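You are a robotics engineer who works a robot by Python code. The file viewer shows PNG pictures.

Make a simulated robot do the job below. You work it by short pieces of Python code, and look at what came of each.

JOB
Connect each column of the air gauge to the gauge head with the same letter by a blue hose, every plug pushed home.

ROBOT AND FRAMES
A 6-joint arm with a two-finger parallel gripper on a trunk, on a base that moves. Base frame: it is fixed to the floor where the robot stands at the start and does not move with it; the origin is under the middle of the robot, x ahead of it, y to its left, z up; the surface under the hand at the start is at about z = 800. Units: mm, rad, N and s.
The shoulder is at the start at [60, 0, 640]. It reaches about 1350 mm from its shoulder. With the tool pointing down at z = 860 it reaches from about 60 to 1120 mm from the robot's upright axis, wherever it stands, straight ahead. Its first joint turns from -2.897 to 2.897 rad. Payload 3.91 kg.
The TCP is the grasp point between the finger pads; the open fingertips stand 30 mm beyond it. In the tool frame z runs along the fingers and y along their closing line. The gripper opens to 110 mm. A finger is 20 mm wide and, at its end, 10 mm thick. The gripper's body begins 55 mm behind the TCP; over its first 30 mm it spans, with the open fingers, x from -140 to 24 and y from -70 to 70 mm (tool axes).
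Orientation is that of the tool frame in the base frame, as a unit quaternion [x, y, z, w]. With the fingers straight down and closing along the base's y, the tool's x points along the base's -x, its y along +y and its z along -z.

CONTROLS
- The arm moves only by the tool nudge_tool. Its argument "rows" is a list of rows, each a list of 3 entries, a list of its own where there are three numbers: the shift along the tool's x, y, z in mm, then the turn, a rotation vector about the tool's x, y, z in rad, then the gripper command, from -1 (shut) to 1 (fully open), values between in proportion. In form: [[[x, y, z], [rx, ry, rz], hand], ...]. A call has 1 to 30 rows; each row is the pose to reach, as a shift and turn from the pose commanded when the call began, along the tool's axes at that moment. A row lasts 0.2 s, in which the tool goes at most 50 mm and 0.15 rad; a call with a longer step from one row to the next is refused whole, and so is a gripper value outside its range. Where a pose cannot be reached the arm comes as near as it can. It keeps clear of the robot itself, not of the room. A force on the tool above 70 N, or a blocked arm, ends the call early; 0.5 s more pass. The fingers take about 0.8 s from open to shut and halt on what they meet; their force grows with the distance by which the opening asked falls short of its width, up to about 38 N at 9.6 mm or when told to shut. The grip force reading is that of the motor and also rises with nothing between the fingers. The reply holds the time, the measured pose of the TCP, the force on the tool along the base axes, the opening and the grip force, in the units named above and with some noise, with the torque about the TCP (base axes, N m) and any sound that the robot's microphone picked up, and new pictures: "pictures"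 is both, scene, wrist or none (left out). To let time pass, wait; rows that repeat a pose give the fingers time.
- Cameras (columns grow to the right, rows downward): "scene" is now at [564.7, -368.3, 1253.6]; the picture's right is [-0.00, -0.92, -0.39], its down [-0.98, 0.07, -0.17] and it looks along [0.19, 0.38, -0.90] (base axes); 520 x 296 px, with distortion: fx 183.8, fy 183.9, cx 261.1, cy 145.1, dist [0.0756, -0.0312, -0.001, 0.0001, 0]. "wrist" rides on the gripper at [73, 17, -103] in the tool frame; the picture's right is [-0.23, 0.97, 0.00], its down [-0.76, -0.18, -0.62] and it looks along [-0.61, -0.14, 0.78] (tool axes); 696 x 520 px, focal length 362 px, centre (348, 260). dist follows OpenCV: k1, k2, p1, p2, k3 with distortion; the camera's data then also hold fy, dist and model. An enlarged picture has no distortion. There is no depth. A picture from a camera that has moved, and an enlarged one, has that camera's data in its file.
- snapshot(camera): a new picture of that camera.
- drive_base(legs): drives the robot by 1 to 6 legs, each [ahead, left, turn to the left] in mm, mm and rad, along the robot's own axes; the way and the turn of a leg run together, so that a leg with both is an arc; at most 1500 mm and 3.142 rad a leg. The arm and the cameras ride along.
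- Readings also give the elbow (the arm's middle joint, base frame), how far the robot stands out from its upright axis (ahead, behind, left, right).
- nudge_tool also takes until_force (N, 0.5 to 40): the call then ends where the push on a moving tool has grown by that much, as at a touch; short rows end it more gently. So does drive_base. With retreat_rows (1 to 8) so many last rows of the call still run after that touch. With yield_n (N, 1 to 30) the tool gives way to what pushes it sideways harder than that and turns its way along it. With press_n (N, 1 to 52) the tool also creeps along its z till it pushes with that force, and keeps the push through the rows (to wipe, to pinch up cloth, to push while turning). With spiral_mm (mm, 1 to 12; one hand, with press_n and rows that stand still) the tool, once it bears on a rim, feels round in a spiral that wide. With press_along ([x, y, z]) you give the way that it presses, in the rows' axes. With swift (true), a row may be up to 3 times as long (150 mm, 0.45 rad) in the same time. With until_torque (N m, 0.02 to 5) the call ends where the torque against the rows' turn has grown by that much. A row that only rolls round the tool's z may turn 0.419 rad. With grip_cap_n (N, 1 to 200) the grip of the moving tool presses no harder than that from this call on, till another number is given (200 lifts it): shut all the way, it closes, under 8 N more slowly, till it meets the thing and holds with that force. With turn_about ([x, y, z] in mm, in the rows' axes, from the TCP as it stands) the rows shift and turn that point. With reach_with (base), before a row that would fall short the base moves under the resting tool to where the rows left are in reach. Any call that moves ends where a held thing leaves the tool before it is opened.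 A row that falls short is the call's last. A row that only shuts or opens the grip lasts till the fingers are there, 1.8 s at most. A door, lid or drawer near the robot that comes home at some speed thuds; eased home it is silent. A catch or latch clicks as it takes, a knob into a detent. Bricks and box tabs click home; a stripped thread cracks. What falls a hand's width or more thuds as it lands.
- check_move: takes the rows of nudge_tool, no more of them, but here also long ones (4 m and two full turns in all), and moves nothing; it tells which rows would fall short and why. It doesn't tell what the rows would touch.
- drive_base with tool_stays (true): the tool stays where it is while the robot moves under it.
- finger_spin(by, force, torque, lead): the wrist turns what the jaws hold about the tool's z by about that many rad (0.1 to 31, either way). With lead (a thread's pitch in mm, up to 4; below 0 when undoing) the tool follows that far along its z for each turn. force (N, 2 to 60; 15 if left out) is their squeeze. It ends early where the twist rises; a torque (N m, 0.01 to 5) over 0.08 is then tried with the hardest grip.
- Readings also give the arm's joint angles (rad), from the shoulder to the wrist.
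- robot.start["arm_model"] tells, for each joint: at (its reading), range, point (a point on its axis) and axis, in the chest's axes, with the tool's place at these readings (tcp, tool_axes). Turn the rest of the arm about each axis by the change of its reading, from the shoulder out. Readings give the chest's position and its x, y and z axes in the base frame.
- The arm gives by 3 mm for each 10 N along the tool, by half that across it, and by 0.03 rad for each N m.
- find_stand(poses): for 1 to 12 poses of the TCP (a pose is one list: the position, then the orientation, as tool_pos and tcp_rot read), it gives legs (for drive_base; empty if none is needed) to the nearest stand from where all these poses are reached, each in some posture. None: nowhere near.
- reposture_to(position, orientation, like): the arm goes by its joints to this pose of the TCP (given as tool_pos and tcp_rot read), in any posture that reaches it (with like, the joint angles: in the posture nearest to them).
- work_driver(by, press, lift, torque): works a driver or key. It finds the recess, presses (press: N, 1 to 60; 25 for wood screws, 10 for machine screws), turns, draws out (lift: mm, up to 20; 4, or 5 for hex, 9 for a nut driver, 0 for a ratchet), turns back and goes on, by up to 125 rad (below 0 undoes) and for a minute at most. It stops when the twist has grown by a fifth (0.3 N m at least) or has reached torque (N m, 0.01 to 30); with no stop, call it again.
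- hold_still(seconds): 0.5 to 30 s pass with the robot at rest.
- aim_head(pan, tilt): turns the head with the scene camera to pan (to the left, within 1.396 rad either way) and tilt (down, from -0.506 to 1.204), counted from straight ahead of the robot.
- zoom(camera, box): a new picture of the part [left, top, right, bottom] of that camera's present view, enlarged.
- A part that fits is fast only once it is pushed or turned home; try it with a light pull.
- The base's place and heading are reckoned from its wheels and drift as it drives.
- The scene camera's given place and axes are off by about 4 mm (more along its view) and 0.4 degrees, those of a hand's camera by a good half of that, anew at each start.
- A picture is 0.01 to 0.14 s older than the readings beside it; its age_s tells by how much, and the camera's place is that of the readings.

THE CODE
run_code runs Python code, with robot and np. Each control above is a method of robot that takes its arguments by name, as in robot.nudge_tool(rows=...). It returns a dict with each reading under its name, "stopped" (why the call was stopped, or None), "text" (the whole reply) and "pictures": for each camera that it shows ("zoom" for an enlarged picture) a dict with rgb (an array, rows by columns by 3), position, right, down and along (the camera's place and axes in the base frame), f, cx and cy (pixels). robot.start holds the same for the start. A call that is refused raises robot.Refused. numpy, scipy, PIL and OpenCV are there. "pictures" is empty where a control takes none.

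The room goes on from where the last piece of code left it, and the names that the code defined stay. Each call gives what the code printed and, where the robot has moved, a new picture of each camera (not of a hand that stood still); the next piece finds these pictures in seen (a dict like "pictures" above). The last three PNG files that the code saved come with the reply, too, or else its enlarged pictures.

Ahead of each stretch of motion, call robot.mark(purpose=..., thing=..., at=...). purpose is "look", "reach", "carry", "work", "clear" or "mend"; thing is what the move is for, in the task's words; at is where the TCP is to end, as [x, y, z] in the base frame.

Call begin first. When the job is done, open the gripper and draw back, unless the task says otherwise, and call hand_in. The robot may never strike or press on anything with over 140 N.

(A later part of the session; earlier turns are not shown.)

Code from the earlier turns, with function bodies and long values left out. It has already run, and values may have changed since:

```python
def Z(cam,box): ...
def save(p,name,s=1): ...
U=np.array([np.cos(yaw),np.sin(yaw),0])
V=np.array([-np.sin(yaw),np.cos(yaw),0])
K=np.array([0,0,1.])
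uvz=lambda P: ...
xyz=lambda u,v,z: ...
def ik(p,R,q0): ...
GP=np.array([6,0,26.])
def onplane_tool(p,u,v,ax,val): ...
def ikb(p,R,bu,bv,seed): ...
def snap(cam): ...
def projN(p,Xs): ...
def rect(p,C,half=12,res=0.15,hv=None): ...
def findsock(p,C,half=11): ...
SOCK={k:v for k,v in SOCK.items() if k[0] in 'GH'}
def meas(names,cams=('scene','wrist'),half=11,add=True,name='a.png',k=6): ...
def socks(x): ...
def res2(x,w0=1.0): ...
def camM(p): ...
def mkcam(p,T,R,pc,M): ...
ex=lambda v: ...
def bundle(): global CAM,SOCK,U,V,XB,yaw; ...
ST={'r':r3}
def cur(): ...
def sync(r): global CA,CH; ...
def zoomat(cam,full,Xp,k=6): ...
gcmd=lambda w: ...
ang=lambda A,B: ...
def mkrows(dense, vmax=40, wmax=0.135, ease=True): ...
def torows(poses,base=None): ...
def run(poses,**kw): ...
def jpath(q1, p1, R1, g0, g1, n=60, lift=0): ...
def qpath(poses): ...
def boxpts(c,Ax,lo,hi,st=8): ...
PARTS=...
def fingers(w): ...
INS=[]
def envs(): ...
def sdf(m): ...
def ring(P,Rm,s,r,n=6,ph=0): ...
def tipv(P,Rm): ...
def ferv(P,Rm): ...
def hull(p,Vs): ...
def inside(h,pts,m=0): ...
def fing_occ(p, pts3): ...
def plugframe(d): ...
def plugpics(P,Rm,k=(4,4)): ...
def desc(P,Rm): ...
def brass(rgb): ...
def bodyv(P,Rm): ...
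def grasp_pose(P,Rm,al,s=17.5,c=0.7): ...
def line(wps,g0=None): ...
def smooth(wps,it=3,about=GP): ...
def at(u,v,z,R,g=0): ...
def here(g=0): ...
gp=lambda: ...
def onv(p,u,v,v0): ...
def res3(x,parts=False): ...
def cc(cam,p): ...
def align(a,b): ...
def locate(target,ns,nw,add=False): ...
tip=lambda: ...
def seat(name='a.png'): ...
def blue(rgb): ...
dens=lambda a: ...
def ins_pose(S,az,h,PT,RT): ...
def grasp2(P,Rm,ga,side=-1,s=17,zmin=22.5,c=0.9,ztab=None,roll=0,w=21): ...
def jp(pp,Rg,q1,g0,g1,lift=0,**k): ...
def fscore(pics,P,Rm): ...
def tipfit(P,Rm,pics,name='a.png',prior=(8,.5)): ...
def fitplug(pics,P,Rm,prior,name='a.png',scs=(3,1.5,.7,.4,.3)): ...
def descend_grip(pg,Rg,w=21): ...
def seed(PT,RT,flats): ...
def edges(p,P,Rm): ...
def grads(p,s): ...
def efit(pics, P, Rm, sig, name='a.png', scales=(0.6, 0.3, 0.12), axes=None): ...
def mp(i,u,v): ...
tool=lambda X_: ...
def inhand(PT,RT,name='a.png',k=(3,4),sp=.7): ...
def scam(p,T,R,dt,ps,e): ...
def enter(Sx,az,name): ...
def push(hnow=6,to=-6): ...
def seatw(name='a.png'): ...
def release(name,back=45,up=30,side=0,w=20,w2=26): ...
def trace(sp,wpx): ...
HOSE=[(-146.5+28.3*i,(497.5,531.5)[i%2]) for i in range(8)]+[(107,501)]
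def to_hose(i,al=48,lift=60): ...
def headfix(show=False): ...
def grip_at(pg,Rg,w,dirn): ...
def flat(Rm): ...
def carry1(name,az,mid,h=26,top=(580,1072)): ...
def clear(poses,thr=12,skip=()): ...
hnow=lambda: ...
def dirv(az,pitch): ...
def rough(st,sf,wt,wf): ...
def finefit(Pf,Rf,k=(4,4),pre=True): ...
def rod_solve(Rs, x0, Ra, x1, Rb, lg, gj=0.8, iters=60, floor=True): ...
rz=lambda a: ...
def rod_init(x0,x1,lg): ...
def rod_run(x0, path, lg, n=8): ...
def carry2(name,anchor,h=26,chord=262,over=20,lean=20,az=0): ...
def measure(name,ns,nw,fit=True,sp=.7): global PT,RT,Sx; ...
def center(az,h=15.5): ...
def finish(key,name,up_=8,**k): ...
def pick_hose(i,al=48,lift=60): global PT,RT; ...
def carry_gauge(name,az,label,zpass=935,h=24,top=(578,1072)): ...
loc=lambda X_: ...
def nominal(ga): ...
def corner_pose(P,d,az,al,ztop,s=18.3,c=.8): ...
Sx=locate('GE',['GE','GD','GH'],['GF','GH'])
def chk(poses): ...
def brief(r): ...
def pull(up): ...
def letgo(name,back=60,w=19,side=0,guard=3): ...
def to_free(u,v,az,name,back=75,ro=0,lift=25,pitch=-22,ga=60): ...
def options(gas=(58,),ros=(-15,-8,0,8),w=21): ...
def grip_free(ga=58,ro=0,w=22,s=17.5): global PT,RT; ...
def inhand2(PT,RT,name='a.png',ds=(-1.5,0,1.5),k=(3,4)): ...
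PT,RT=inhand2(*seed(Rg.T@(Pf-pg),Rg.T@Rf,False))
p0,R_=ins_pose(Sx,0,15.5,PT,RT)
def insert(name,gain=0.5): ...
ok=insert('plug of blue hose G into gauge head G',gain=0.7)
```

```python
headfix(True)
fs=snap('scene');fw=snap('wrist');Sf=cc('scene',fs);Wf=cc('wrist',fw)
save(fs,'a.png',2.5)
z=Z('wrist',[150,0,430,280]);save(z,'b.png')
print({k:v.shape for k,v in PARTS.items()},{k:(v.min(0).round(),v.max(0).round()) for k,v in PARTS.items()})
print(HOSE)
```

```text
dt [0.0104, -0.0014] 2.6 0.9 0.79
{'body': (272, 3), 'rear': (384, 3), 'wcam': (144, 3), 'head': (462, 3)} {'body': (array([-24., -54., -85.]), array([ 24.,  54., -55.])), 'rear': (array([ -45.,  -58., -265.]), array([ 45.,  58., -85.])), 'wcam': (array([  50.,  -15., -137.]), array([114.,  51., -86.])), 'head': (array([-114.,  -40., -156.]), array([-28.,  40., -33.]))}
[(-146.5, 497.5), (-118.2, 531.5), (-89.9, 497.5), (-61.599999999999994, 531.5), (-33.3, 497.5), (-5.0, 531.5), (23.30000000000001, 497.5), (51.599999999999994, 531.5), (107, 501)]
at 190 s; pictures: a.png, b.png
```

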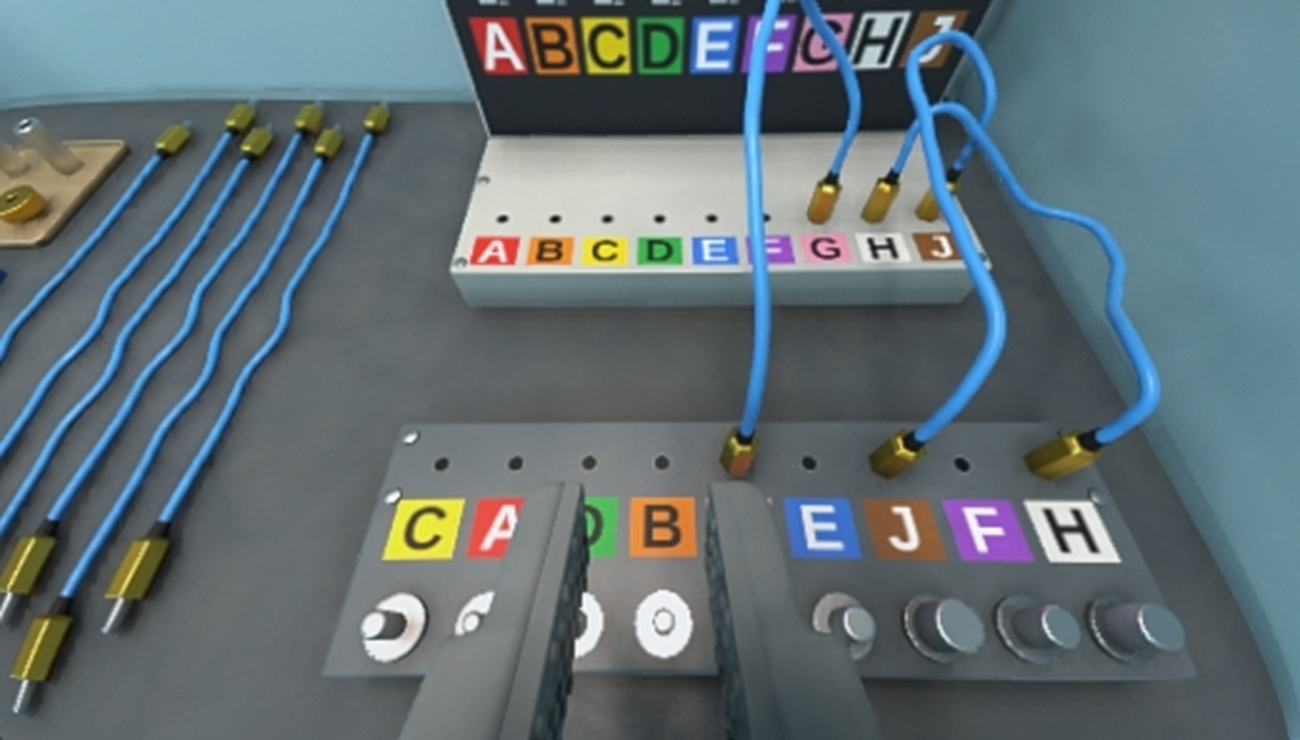

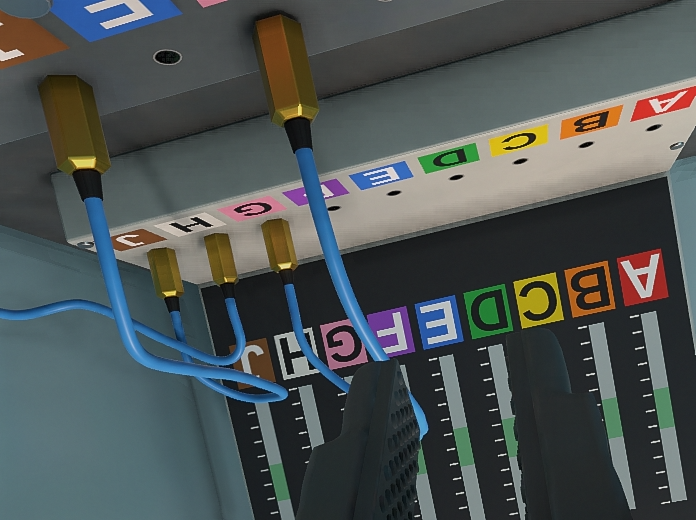

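```python
s=520/280
wz=lambda L:[(290-348/s+x/s,y/s) for x,y in L]
sz=lambda L:[(x/2.5,y/2.5) for x,y in L]
G1=trace(sz([(748,430),(757,380),(760,330),(760,250),(752,170),(757,80),(772,2)]),wz([(300,150),(312,200),(335,270),(360,325),(385,360),(410,395),(425,425),(422,438)]))
G2=trace(sz([(810,2),(840,50),(853,100),(845,150),(833,175)]),wz([(422,438),(385,418),(345,390),(310,355),(293,310),(289,283)]))
print(G1);print(G2)
J1=trace(sz([(920,442),(970,385),(997,330),(975,255),(940,180),(918,110),(915,60),(950,37)]),wz([(93,198),(108,270),(122,330),(140,358),(200,370),(260,382),(285,393)]))
J2=trace(sz([(950,37),(985,70),(985,120),(960,165)]),wz([(285,393),(260,400),(220,388),(190,360),(177,312)]))
print(J1);print(J2)
H1=trace(sz([(897,170),(915,125),(945,108),(985,150),(1020,200),(1070,215)]),wz([(231,297),(240,335),(228,360),(190,352),(135,325),(80,305),(0,315)]))
print(H1)
```

```text
[[561.0, -325.0, 926.0, 0.0], [613.0, -344.0, 865.0, 0.0], [599.0, -334.0, 921.0, 0.0], [629.0, -336.0, 927.0, 0.0], [651.0, -333.0, 942.0, 0.0], [695.0, -338.0, 949.0, 0.0], [789.0, -358.0, 937.0, 0.0]]
[[752.0, -367.0, 951.0, 0.0], [755.0, -387.0, 930.0, 0.0], [783.0, -413.0, 892.0, 0.0], [734.0, -398.0, 893.0, 0.0], [750.0, -404.0, 868.0, 0.0]]
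[[556.0, -366.0, 931.0, 0.1], [592.0, -410.0, 896.0, 0.0], [607.0, -418.0, 908.0, 0.0], [635.0, -416.0, 916.0, 0.0], [673.0, -414.0, 920.0, 0.1], [718.0, -417.0, 922.0, 0.0], [760.0, -427.0, 923.0, 0.0], [821.0, -472.0, 906.0, 0.0]]
[[780.0, -450.0, 924.0, 0.0], [795.0, -487.0, 900.0, 0.0], [751.0, -472.0, 897.0, 0.6], [741.0, -467.0, 878.0, 0.0]]
[[743.0, -435.0, 875.0, 0.0], [764.0, -445.0, 888.0, 0.0], [758.0, -453.0, 900.0, 0.0], [741.0, -475.0, 886.0, 0.1], [725.0, -499.0, 867.0, 0.0], [722.0, -530.0, 858.0, 0.1]]
at 190 s; pictures: none, as the robot has not moved
```

```python
v,u=HOSE[3];Rm=plugframe(-U);P=xyz(u,v,806.5);pg,Rg=grasp_pose(P,Rm,48,s=17.8,c=1.0)
PTn,RTn=seed(Rg.T@(P-pg),Rg.T@Rm,True);print(PTn,RTn[:,2],uvz(Rg[:,2]),uvz(Rg[:,0]))
def poly(L,n=8):
    L=np.array(L,float);return np.vstack([a+(b-a)*t for a,b in zip(L,L[1:]) for t in np.linspace(0,1,n)])
GA=poly([(584,-336,870),(588,-335,900),(605,-334,924),(650,-333,944),(700,-340,952),(750,-365,951),(755,-387,930),(750,-400,895),(748,-404,870)])
def hdist(p,R,A,w=14):
    B=np.array([U,V,K]);o={}
    for pn,Pp in list(PARTS.items())+[('fing',fingers(w))]:
        Q=(p+Pp@R.T)@B.T;d=np.linalg.norm(Q[:,None]-A[None],axis=2);k=np.unravel_index(d.argmin(),d.shape);o[pn]=(round(float(d.min())),A[k[1]].round().tolist())
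    return o
for az in (-25,-32,-38,-44,-55):
    p,R=ins_pose(SOCK['GF'],az,0,PTn,RTn);q,c=ik(p,R,np.array([1.0,.3,0,1.6,.5,1.3,2.5]));print(az,uvz(p).round(),q.round(2),c);print(hdist(p,R,GA));clear([(p,R,14),(p,R,18)],15)
```

```text
[-5.92 -0.   39.61] [-0.67  0.    0.74] [-0.74 -0.   -0.67] [ 0.67 -0.   -0.74]
-25 [ 728. -361.  869.] [0.86 0.21 0.   1.79 0.58 0.53 2.29] 1.6670402060755243e-26
{'body': (3, [693.0, -339.0, 951.0]), 'rear': (2, [618.0, -334.0, 930.0]), 'wcam': (42, [700.0, -340.0, 952.0]), 'head': (2, [585.0, -336.0, 879.0]), 'fing': (23, [748.0, -404.0, 870.0])}
clearance: {'head-hblock': (13.6, 0), 'head-plugHG': (-2.6, 1), 'fing-gbase': (4.4, 0), 'fing-plugGG': (7.3, 1)}
-32 [ 729. -358.  869.] [0.83 0.2  0.   1.81 0.43 0.46 2.54] 6.520723226396748e-26
{'body': (3, [693.0, -339.0, 951.0]), 'rear': (6, [624.0, -334.0, 933.0]), 'wcam': (41, [700.0, -340.0, 952.0]), 'head': (7, [603.0, -334.0, 921.0]), 'fing': (24, [748.0, -404.0, 870.0])}
clearance: {'head-hblock': (14.6, 0), 'head-plugHG': (11.2, 0), 'fing-gbase': (4.4, 0), 'fing-plugGG': (8.5, 1)}
-38 [ 731. -356.  869.] [0.81 0.19 0.   1.82 0.25 0.42 2.8 ] 1.3614765279272312e-23
{'body': (4, [693.0, -339.0, 951.0]), 'rear': (5, [631.0, -333.0, 935.0]), 'wcam': (40, [700.0, -340.0, 952.0]), 'head': (20, [611.0, -334.0, 927.0]), 'fing': (25, [748.0, -404.0, 870.0])}
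clearance: {'head-gbase': (13.3, 0), 'fing-gbase': (4.4, 0), 'fing-plugGG': (9.9, 1)}
-44 [ 732. -355.  869.] [0.78 0.19 0.   1.82 0.04 0.4  3.09] 1.2119216611414486e-25
{'body': (4, [693.0, -339.0, 951.0]), 'rear': (5, [637.0, -333.0, 938.0]), 'wcam': (39, [700.0, -340.0, 952.0]), 'head': (30, [624.0, -334.0, 933.0]), 'fing': (26, [748.0, -404.0, 870.0])}
clearance: {'head-gbase': (3.2, 0), 'fing-gbase': (4.4, 0), 'fing-plugGG': (11.5, 1)}
-55 [ 735. -352.  869.] [ 0.74  0.2   0.    1.81 -0.35  0.43  3.62] 3.804554637851087e-26
{'body': (4, [686.0, -338.0, 950.0]), 'rear': (4, [657.0, -334.0, 945.0]), 'wcam': (38, [693.0, -339.0, 951.0]), 'head': (47, [637.0, -333.0, 938.0]), 'fing': (28, [748.0, -404.0, 870.0])}
clearance: {'head-gbase': (1.7, 1), 'fing-gbase': (4.4, 0), 'fing-plugGG': (15.0, 1)}
at 190 s; pictures: none, as the robot has not moved
```

```python
ok=pick_hose(3);print(ok,PT,RT[:,2])
```

```text
clearance: {}
32 rows: every row is in reach
uvz [565.7 -60.9 866. ] F [ 0.7  0.  -0.4] M [-0.01 -0.    0.01] w 22.4 q [0.459, 0.119, 0.0, 1.941, -0.354, 1.84, 2.714]
dt [0.002, 0.0016] 2.7 0.7 0.78
plug front [531.86 -61.18 805.67] az -180.0 pitch 1.2 roll -2.1
plug front [532.01 -61.21 805.51] az -179.8 pitch 1.0 roll -2.1
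[2.67 2.85]
uvz [563.1 -62.3 829.4] F [ 0.1 -0.4  0.3] M [ 0.01 -0.02 -0.02] w 13.5 q [0.463, 0.145, 0.0, 1.984, -0.349, 1.777, 2.747]
   >> mean force: [-0.17, 0.07, -0.03]
True [-5.92 -0.   39.61] [-0.67 -0.    0.74]
at 199 s; pictures: scene, wrist, a.png
```

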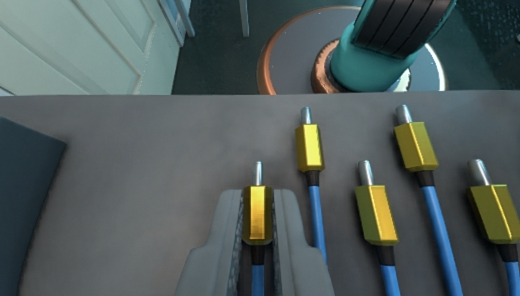

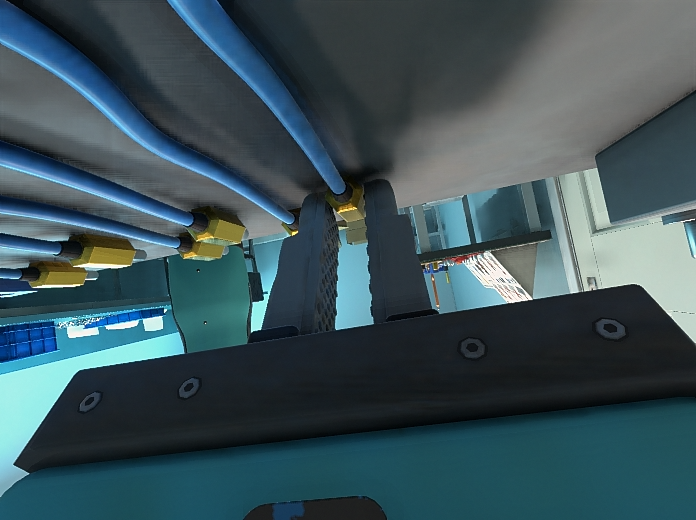

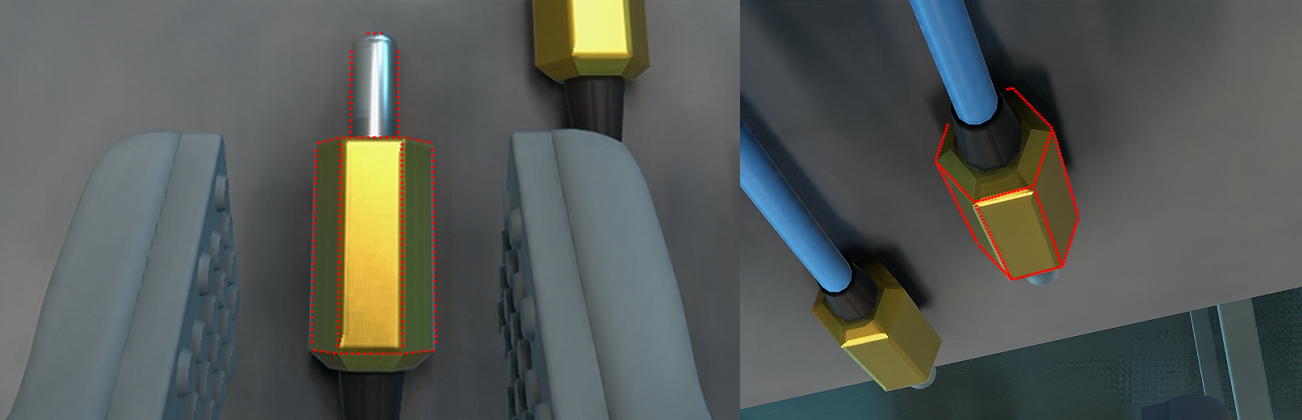

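```python
def plan_gauge(name,az,h=24,top=(578,1072),far=135):
    v=uvz(SOCK[name])[1];v0=gp()[1]-25
    mid=[(615,v0+(v-v0)*.3,1040,.4),(700,v+far,965,1),(744,v+far*.75,908,1),(748,v+far*.4,887,1),(748,v+12,882,1)]
    return carry1(name,az,mid,h,top)
po,ph,Rh=plan_gauge('GF',-34)
Q=qpath(po);print(Q.min(0).round(2),Q.max(0).round(2))
for p,R,w in po[-16:]: print(uvz(p+R@GP).round(0),hdist(p,R,GA))
```

```text
clearance: {'fing-gbase': (4.4, 32)}
33 rows: every row is in reach
[ 0.46 -0.33  0.    1.78 -0.35  0.47  2.12] [0.87 0.18 0.   1.97 0.61 1.84 2.89]
[ 596. -130. 1058.] {'body': (253, [605.0, -334.0, 924.0]), 'rear': (279, [605.0, -334.0, 924.0]), 'wcam': (305, [650.0, -333.0, 944.0]), 'head': (244, [605.0, -334.0, 924.0]), 'fing': (222, [637.0, -333.0, 938.0])}
[ 608. -151. 1047.] {'body': (233, [605.0, -334.0, 924.0]), 'rear': (259, [605.0, -334.0, 924.0]), 'wcam': (284, [650.0, -333.0, 944.0]), 'head': (223, [605.0, -334.0, 924.0]), 'fing': (197, [644.0, -333.0, 941.0])}
[ 621. -170. 1035.] {'body': (212, [605.0, -334.0, 924.0]), 'rear': (239, [605.0, -334.0, 924.0]), 'wcam': (263, [650.0, -333.0, 944.0]), 'head': (203, [605.0, -334.0, 924.0]), 'fing': (173, [650.0, -333.0, 944.0])}
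[ 637. -186. 1021.] {'body': (192, [611.0, -334.0, 927.0]), 'rear': (219, [611.0, -334.0, 927.0]), 'wcam': (242, [650.0, -333.0, 944.0]), 'head': (184, [605.0, -334.0, 924.0]), 'fing': (150, [650.0, -333.0, 944.0])}
[ 653. -200. 1007.] {'body': (172, [618.0, -334.0, 930.0]), 'rear': (199, [624.0, -334.0, 933.0]), 'wcam': (222, [650.0, -333.0, 944.0]), 'head': (166, [605.0, -334.0, 924.0]), 'fing': (131, [650.0, -333.0, 944.0])}
[ 670. -212.  992.] {'body': (153, [624.0, -334.0, 933.0]), 'rear': (180, [631.0, -333.0, 935.0]), 'wcam': (203, [650.0, -333.0, 944.0]), 'head': (151, [605.0, -334.0, 924.0]), 'fing': (114, [657.0, -334.0, 945.0])}
[ 686. -225.  976.] {'body': (133, [650.0, -333.0, 944.0]), 'rear': (159, [637.0, -333.0, 938.0]), 'wcam': (183, [664.0, -335.0, 946.0]), 'head': (136, [605.0, -334.0, 924.0]), 'fing': (99, [671.0, -336.0, 947.0])}
[ 702. -237.  960.] {'body': (113, [650.0, -333.0, 944.0]), 'rear': (138, [644.0, -333.0, 941.0]), 'wcam': (163, [679.0, -337.0, 949.0]), 'head': (123, [611.0, -334.0, 927.0]), 'fing': (86, [686.0, -338.0, 950.0])}
[ 717. -248.  943.] {'body': (92, [650.0, -333.0, 944.0]), 'rear': (116, [650.0, -333.0, 944.0]), 'wcam': (142, [686.0, -338.0, 950.0]), 'head': (108, [631.0, -333.0, 935.0]), 'fing': (76, [700.0, -340.0, 952.0])}
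[ 731. -260.  925.] {'body': (72, [650.0, -333.0, 944.0]), 'rear': (93, [650.0, -333.0, 944.0]), 'wcam': (120, [700.0, -340.0, 952.0]), 'head': (91, [650.0, -333.0, 944.0]), 'fing': (71, [700.0, -340.0, 952.0])}
[ 742. -275.  908.] {'body': (50, [664.0, -335.0, 946.0]), 'rear': (69, [650.0, -333.0, 944.0]), 'wcam': (98, [700.0, -340.0, 952.0]), 'head': (72, [650.0, -333.0, 944.0]), 'fing': (62, [700.0, -340.0, 952.0])}
[ 746. -297.  896.] {'body': (26, [679.0, -337.0, 949.0]), 'rear': (44, [650.0, -333.0, 944.0]), 'wcam': (80, [700.0, -340.0, 952.0]), 'head': (50, [650.0, -333.0, 944.0]), 'fing': (47, [700.0, -340.0, 952.0])}
[ 748. -321.  887.] {'body': (3, [671.0, -336.0, 947.0]), 'rear': (22, [650.0, -333.0, 944.0]), 'wcam': (70, [700.0, -340.0, 952.0]), 'head': (30, [650.0, -333.0, 944.0]), 'fing': (27, [693.0, -339.0, 951.0])}
[ 748. -346.  883.] {'body': (4, [700.0, -340.0, 952.0]), 'rear': (5, [644.0, -333.0, 941.0]), 'wcam': (67, [700.0, -340.0, 952.0]), 'head': (13, [637.0, -333.0, 938.0]), 'fing': (6, [693.0, -339.0, 951.0])}
[ 748. -362.  880.] {'body': (2, [650.0, -333.0, 944.0]), 'rear': (5, [637.0, -333.0, 938.0]), 'wcam': (66, [700.0, -340.0, 952.0]), 'head': (2, [631.0, -333.0, 935.0]), 'fing': (9, [700.0, -340.0, 952.0])}
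[ 748. -370.  878.] {'body': (4, [664.0, -335.0, 946.0]), 'rear': (6, [637.0, -333.0, 938.0]), 'wcam': (64, [700.0, -340.0, 952.0]), 'head': (3, [624.0, -334.0, 933.0]), 'fing': (13, [707.0, -344.0, 952.0])}
at 199 s; pictures: scene, wrist
```

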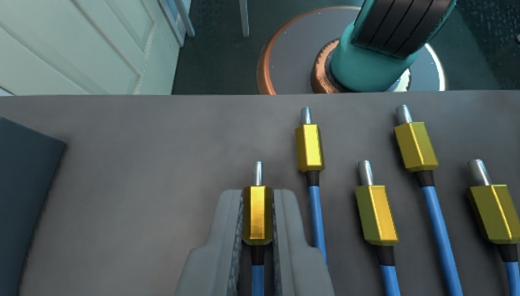

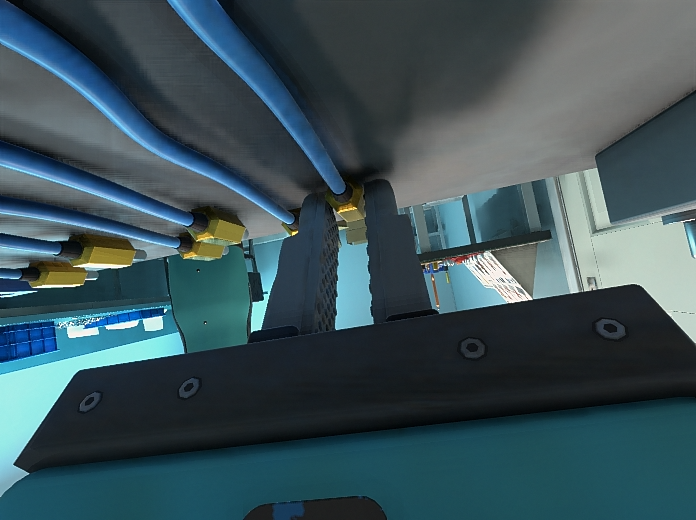

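```python
robot.mark(purpose='carry',thing='plug of blue hose to column F of the air gauge',at=(ph-K*24).round().tolist())
r=run(po)
```

```text
uvz [ 732.3 -356.2  890. ] F [ 0.3  1.  -0.1] M [-0.01  0.03 -0.01] w 13.5 q [0.822, 0.18, 0.0, 1.789, 0.346, 0.473, 2.653]
at 207 s; pictures: scene, wrist
```

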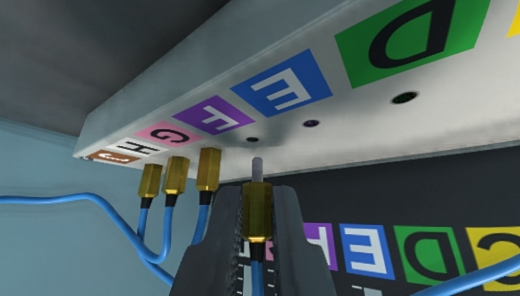

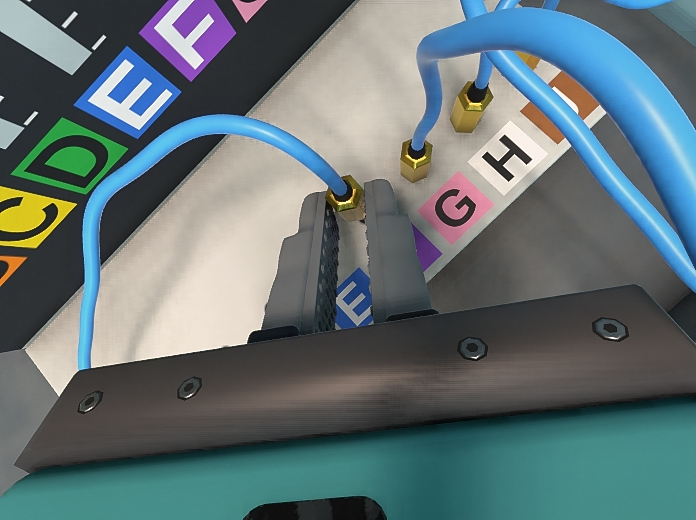

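```python
e=measure('GF',['GF','GE','GD'],[],sp=1.2)
```

```text
socket offset [-0.02 -0.28 -1.05] [-0.  0.  0.] res mm [-0.  0. -0.  0.  0. -0.]
in hand [-5.49 -0.04 39.33] gamma 42.7 side 0.3 roll -1.9 [1.77 2.85]
tip-socket [2.76 1.54 8.38] axis [-0.011, -0.001, -1.0]
at 207 s; pictures: b.png, a.png
```

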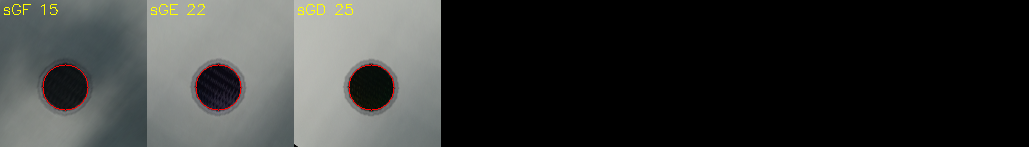

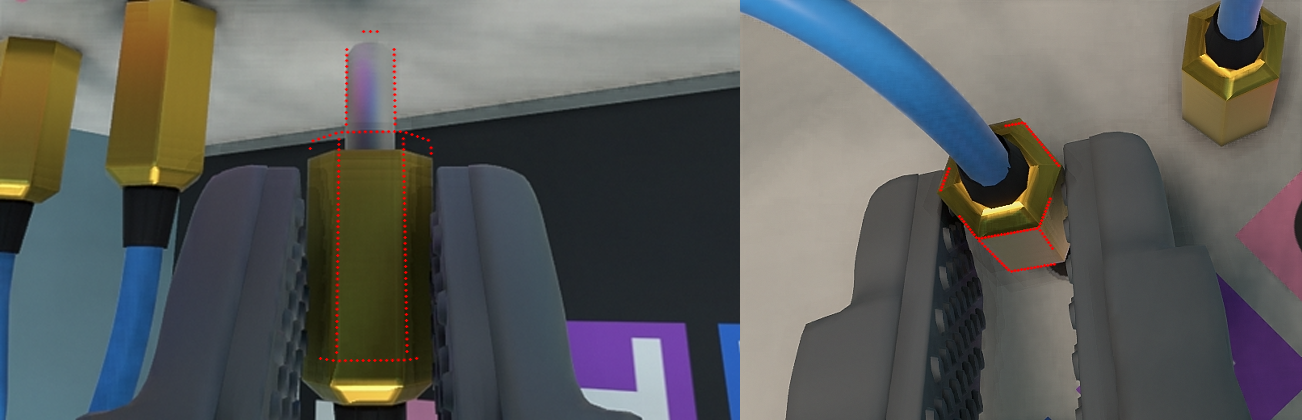

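```python
PT,RT=inhand2(PT,RT,ds=(-3,-2,-1,0))
print(uvz(tip()-Sx),ST['dt'])
```

```text
in hand [-4.36  0.03 37.45] gamma 42.7 side 0.1 roll 0.9 [2.73 3.28]
[ 2.4   1.76 10.52] (-0.007600000000000051, 0.003800000000000036)
at 207 s; pictures: a.png
```

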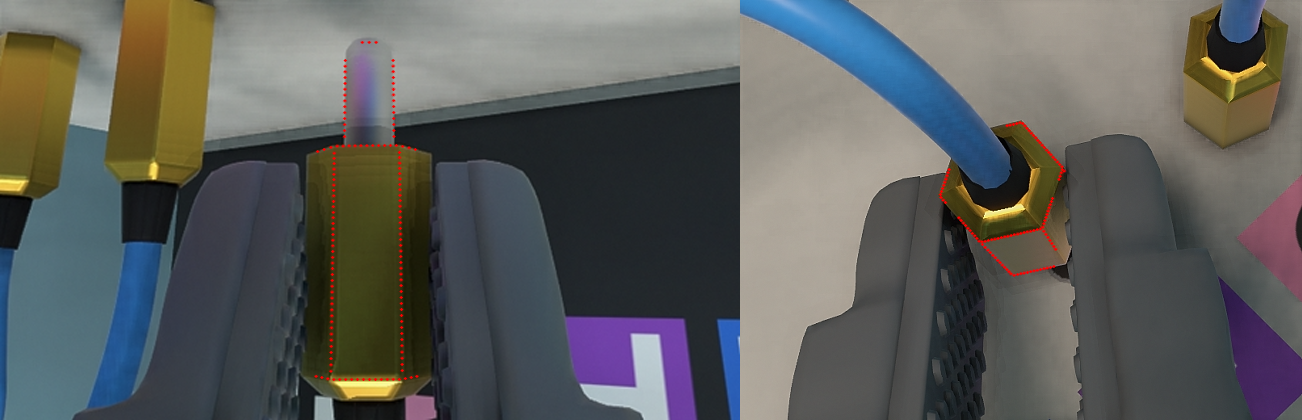

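```python
p0,R_=ins_pose(Sx,-34,16,PT,RT)
r=run(mkrows(line([(p0+K*3,R_,0),(p0,R_,0)],0),vmax=4))
e=measure('GF',['GF','GE','GD','GC'],[],fit=False);seatw()
```

```text
uvz [ 731.3 -355.4  881.8] F [ 0.5 -0.2 -0.1] M [0.01 0.05 0.  ] w 13.5 q [0.826, 0.182, 0.0, 1.805, 0.384, 0.454, 2.618]
socket offset [ 0.85  0.44 -0.22] [-0.4  0.1  0. ] res mm [ 0.   -0.03 -0.01  0.02  0.01  0.  ]
tip-socket [0.99 1.85 1.67] axis [0.001, 0.003, -1.0]
at 208 s; pictures: scene, wrist, b.png, a.png
```

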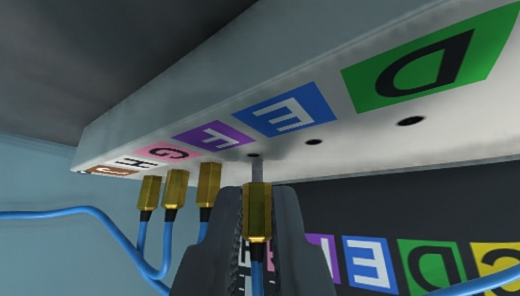

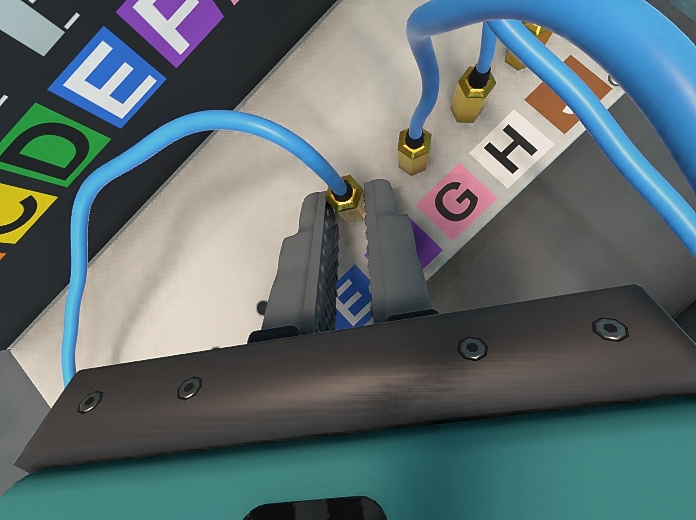

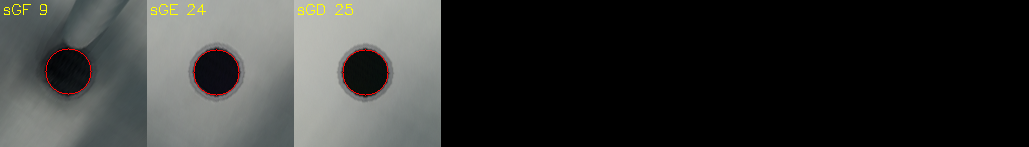

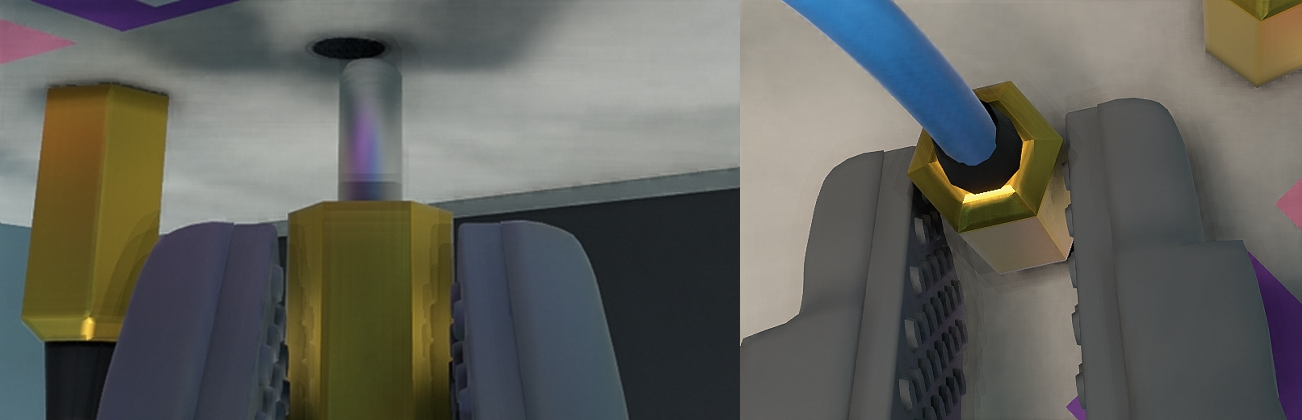

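```python
def shift(g=1.0,dz=-0.3):
    d=(Sx-tip())*[1,1,0]*g+K*dz;return run([(ST['T']+d,ST['R'],0)])
r=shift(.9)
e=measure('GF',['GE','GD','GC'],[],fit=False);seatw()
```

```text
uvz [ 729.7 -357.8  881.5] F [ 0.   0.4 -0.2] M [-0.01  0.01  0.  ] w 13.5 q [0.829, 0.183, 0.0, 1.803, 0.389, 0.456, 2.613]
socket offset [-0.01  0.08 -0.8 ] [-0.4  0.1  0.1] res mm [-0.01 -0.02  0.01  0.02]
tip-socket [ 0.22 -0.11  1.92] axis [0.0, 0.004, -1.0]
at 209 s; pictures: scene, wrist, b.png, a.png
```

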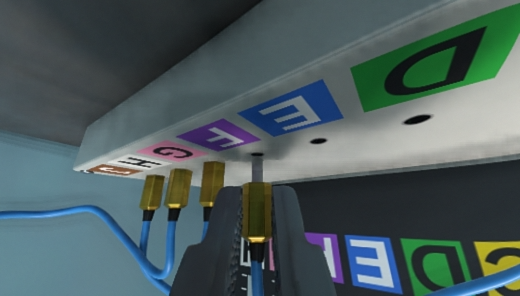

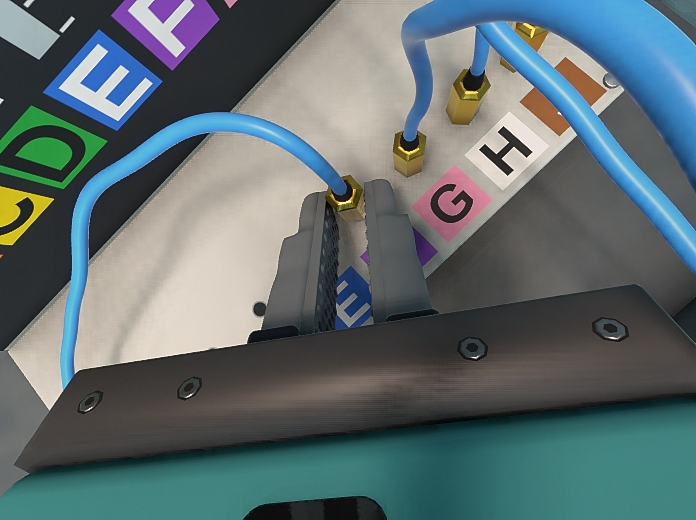

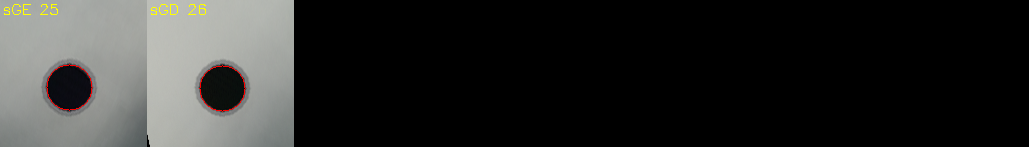

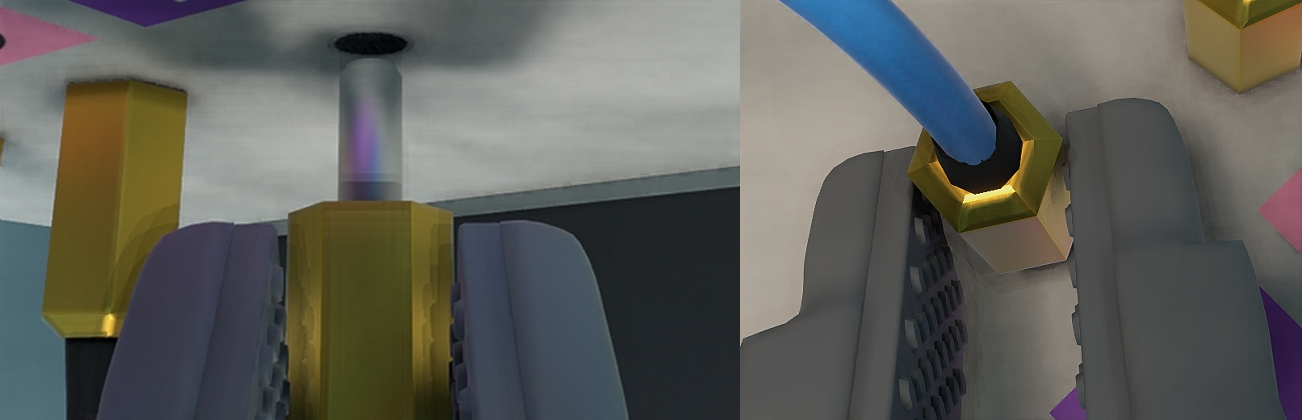

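```python
ok=insert('plug of blue hose into column F of the air gauge',gain=0.5);print(ok)
if ok: r,m=pull(7.5)
```

```text
uvz [ 730.  -357.6  875.5] F [5.  1.2 3.8] M [-0.03 -0.24  0.07] w 13.5 q [0.833, 0.185, 0.0, 1.817, 0.422, 0.438, 2.578]
h 10.1
NOT ENTERED
False
at 210 s; pictures: scene, wrist, a.png
```

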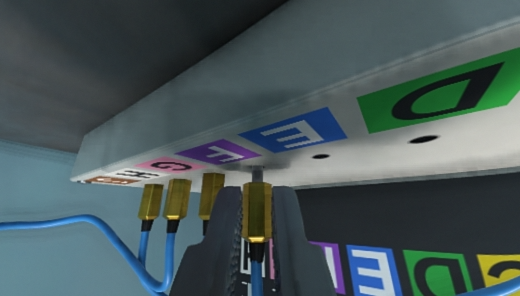

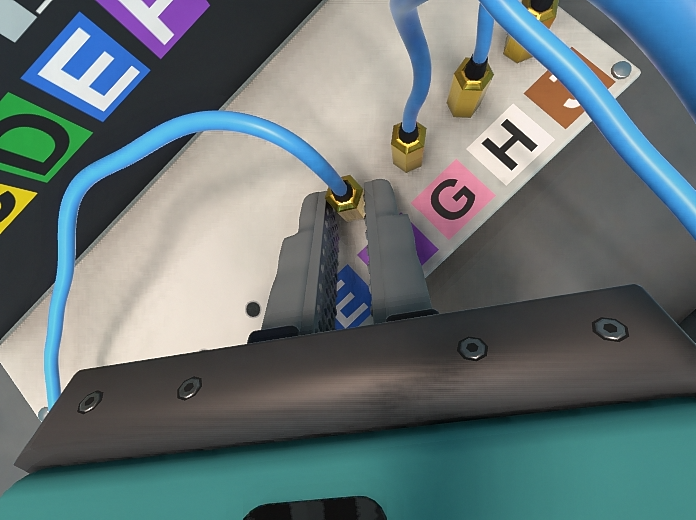

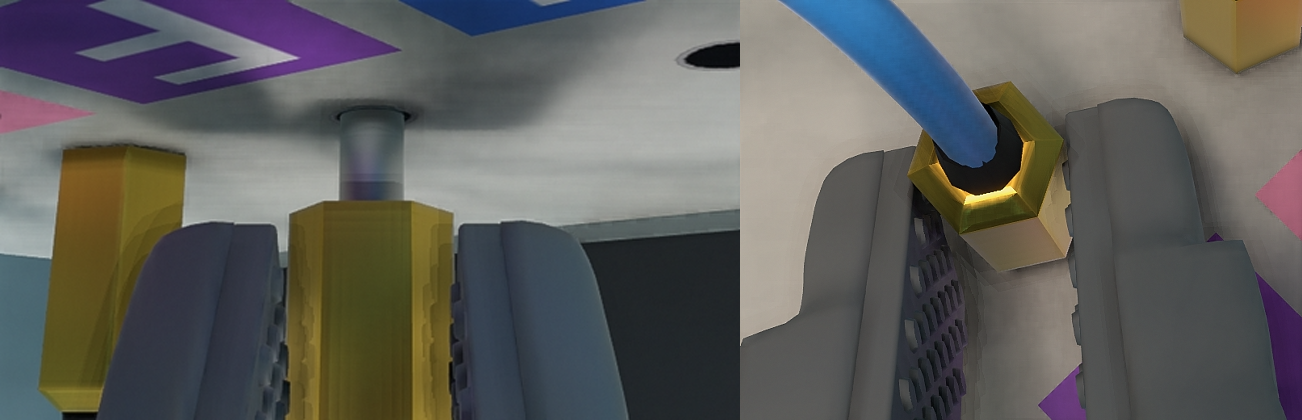

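```python
r=push(8,-7);h=(ST['T']+ST['R']@PT-Sx)[2];print('h',round(h,1));seatw()
ok='snap' in r['text']
if ok: r,m=pull(7.5)
```

```text
uvz [ 728.6 -358.7  865.5] F [ 3.6  3.6 14.9] M [-0.06 -0.29  0.13] w 13.5 q [0.833, 0.192, 0.0, 1.827, 0.447, 0.419, 2.552]
   >> heard: snap
moved [ -1.47  -1.02 -10.  ]
h 0.2
uvz [ 729.1 -358.8  865.7] F [1.8 1.3 2.9] M [ 0.02 -0.08  0.06] w 13.5 q [0.831, 0.192, 0.0, 1.824, 0.421, 0.428, 2.578]
rose 0.2
at 212 s; pictures: scene, wrist, a.png
```

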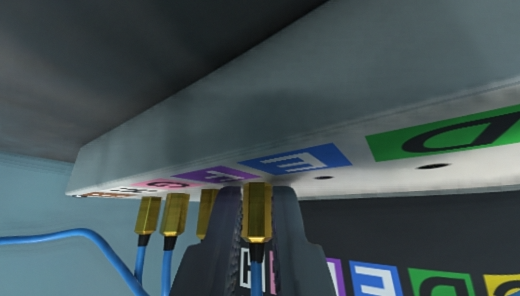

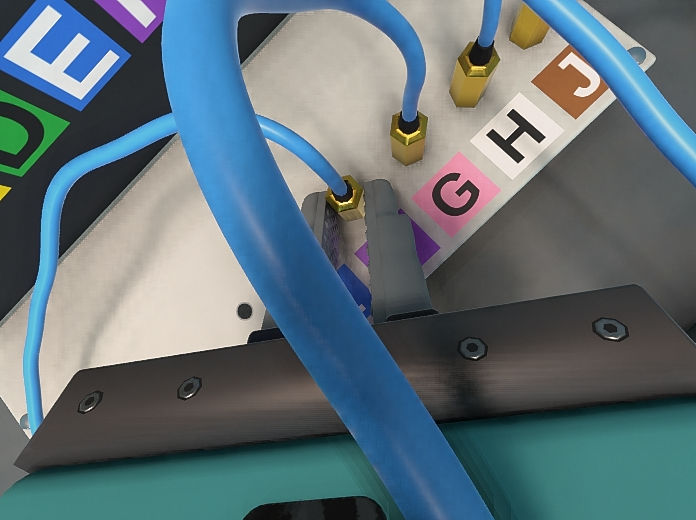

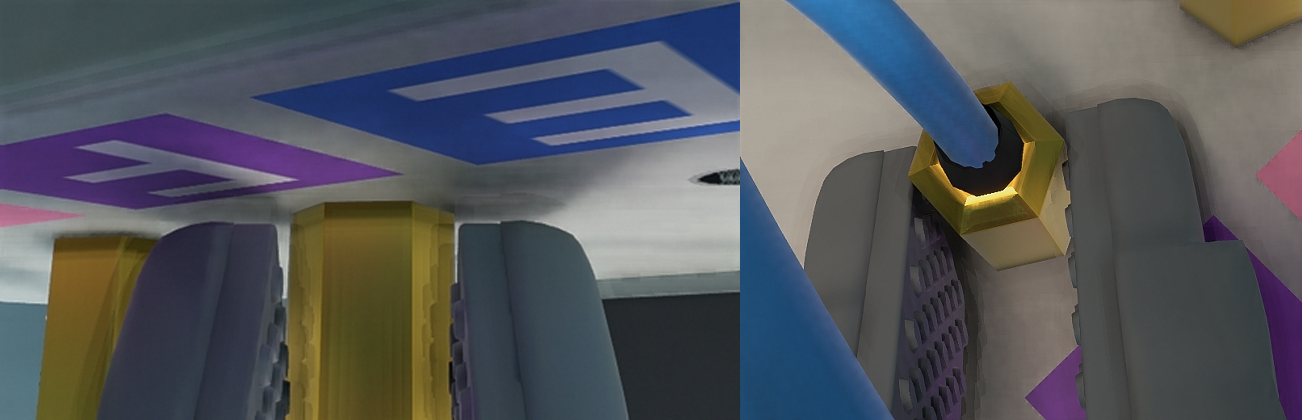

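```python
r,m=pull(3.2)
if r['wrist_force'][2]<-1.5 and m<2:
    INS.append('GF');r=letgo('plug of blue hose in column F',back=70,w=18)
```

```text
uvz [ 729.3 -358.4  866.1] F [ 2.3  0.3 -5.2] M [0.07 0.05 0.01] w 13.5 q [0.829, 0.19, 0.0, 1.822, 0.412, 0.431, 2.587]
rose 0.4
uvz [ 728.7 -356.5  866.8] F [0.5 0.4 0.2] M [-0.03 -0.02 -0.01] w 17.1 q [0.829, 0.188, 0.0, 1.824, 0.407, 0.435, 2.592]
uvz [ 710.6 -344.8  890.8] F [-0.  -0.6 -1.1] M [ 0.04 -0.16  0.03] w 17.1 q [0.838, 0.143, 0.0, 1.838, 0.405, 0.464, 2.594]
   >> stopped in row 9: the force on the tool changed by as much as was asked; the commanded pose now lies on the row's line, as far along as the tool got
at 216 s; pictures: scene, wrist
```

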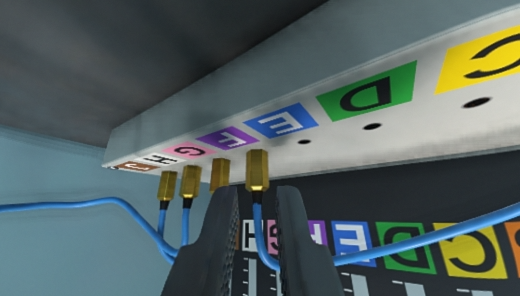

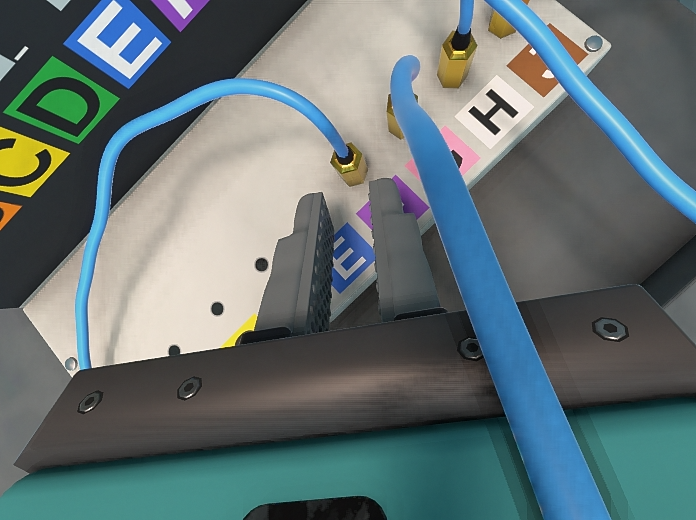

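```python
T_=ST['T'].copy();R_=ST['R'].copy();y=R_[:,1];w=18
po=[(T_-y*a-K*b,R_,w) for a,b in ((2,5),(6,10),(12,13),(20,15),(28,15),(36,15),(44,15),(52,15),(58,15))]
clear(po,15);chk(po)
robot.mark(purpose='clear',thing='blue hose G lying on the hand',at=po[-1][0].round().tolist())
r=run(po,until_force=4)
```

```text
clearance: {'fing-plugGF': (10.0, 3), 'fing-gbase': (11.1, 3), 'head-gbase': (10.5, 8)}
9 rows: every row is in reach
uvz [ 744.4 -297.4  875.9] F [-0.7 -0.5 -0.7] M [-0.01  0.02 -0.02] w 17.1 q [0.747, 0.133, 0.0, 1.878, 0.288, 0.41, 2.763]
at 220 s; pictures: scene, wrist
```

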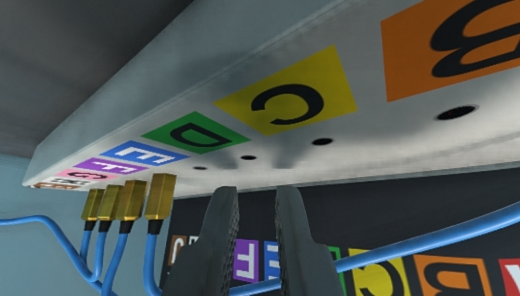

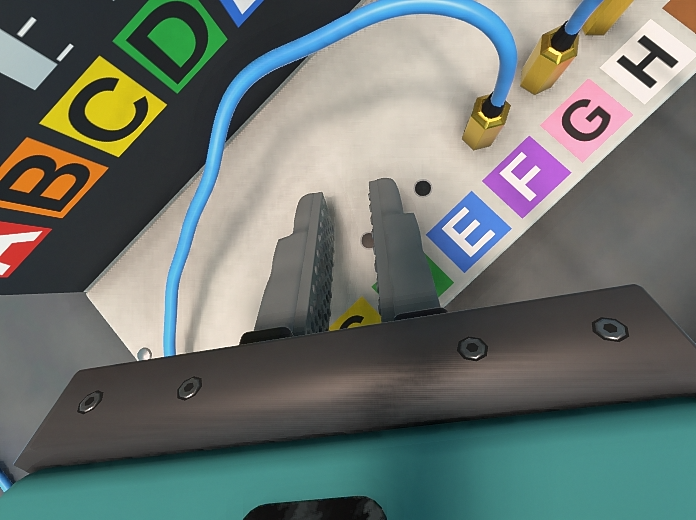

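```python
T_=ST['T'].copy();R_=ST['R'].copy();z=R_[:,2]
po=[(T_-z*d+K*d*.15,R_,18) for d in np.arange(5,81,5)]
robot.mark(purpose='clear',thing='plug of blue hose in column F',at=po[-1][0].round().tolist())
r=run(po,until_force=3.5)
```

```text
uvz [ 697.8 -265.5  945.7] F [-0.6 -0.7 -0.4] M [ 0.06  0.04 -0.01] w 17.1 q [0.766, 0.012, 0.0, 1.887, 0.253, 0.524, 2.793]
at 223 s; pictures: scene, wrist
```

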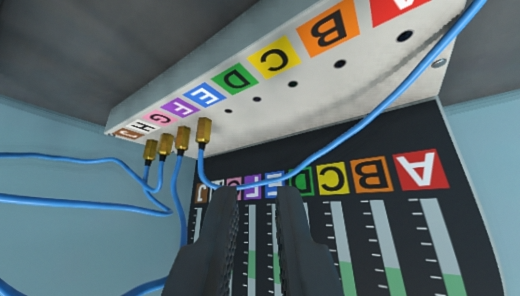

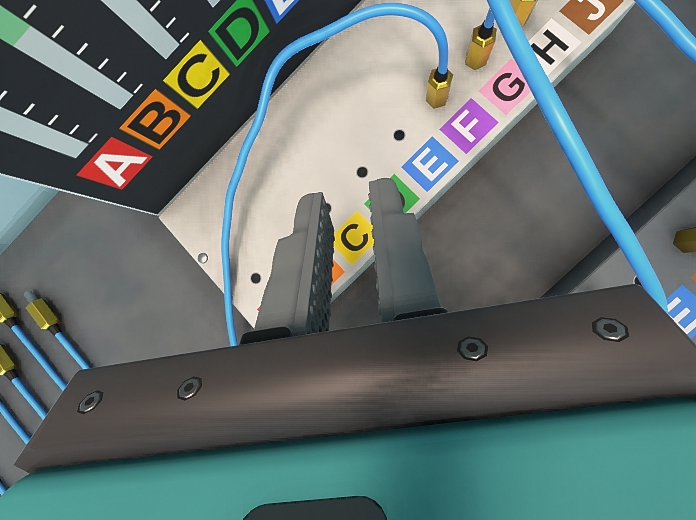

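```python
GA=poly([(584,-336,870),(590,-330,905),(610,-321,938),(631,-317,959),(683,-325,979),(725,-350,965),(745,-385,930),(748,-404,870)])
FA=poly([(748,-370,870),(755,-365,897),(780,-335,900),(790,-290,880),(770,-230,860),(735,-175,845),(690,-130,825)])
def plan_free(u,v,az,back=75,ro=0,lift=25,pitch=-22,ga=60,arcs=()):
    Rf=plugframe(dirv(az,pitch));Pf=xyz(u,v,808)
    pg,Rg,zc=grasp2(Pf,Rf,ga,roll=ro);pp=pg-back*Rg[:,2]
    q1,c=ik(pp,Rg,np.array([.8,.2,0,1.7,0.1,1.3,0.3]))
    po=jp(pp,Rg,q1,ST['r']['grip_width'],22,lift,vmax=35);clear(po,20);chk(po);arcmin(po,arcs)
    return po,Pf,Rf,pg
def arcmin(po,arcs):
    for A in arcs:
        m={}
        for i,(p,R,w) in enumerate(po):
            for k,(d,c) in hdist(p,R,A,max(w,13)).items():
                if d<m.get(k,(1e9,))[0]: m[k]=(d,i,c)
        print({k:v for k,v in m.items() if v[0]<45})
po,Pf,Rf,pg=plan_free(668,-115,132,arcs=(GA,FA))
```

```text
clearance: {}
24 rows: every row is in reach
{'body': (38, 0, [638.0, -318.0, 962.0]), 'head': (33, 7, [631.0, -317.0, 959.0])}
{}
at 223 s; pictures: scene, wrist
```

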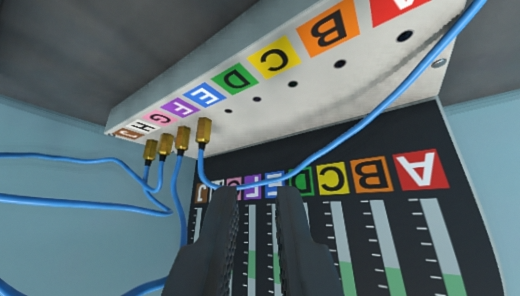

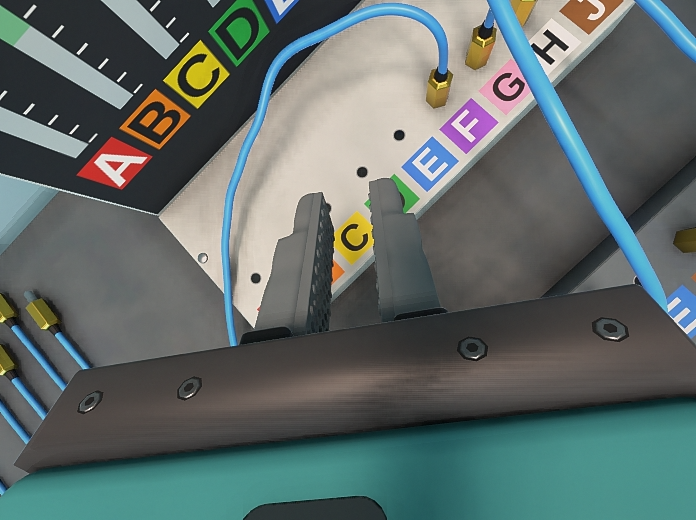

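```python
robot.mark(purpose='reach',thing='free plug of blue hose F',at=pg.round().tolist())
r=run(po);headfix(True)
```

```text
uvz [ 689.6 -138.3  910.2] F [-0.2 -0.1  0.3] M [ 0.01 -0.01  0.03] w 20.9 q [0.599, 0.131, 0.0, 1.717, 0.028, 1.424, 0.237]
dt [-0.0032, -0.0038] 3.7 0.6 0.8
at 229 s; pictures: scene, wrist, 960_zoom.png
```

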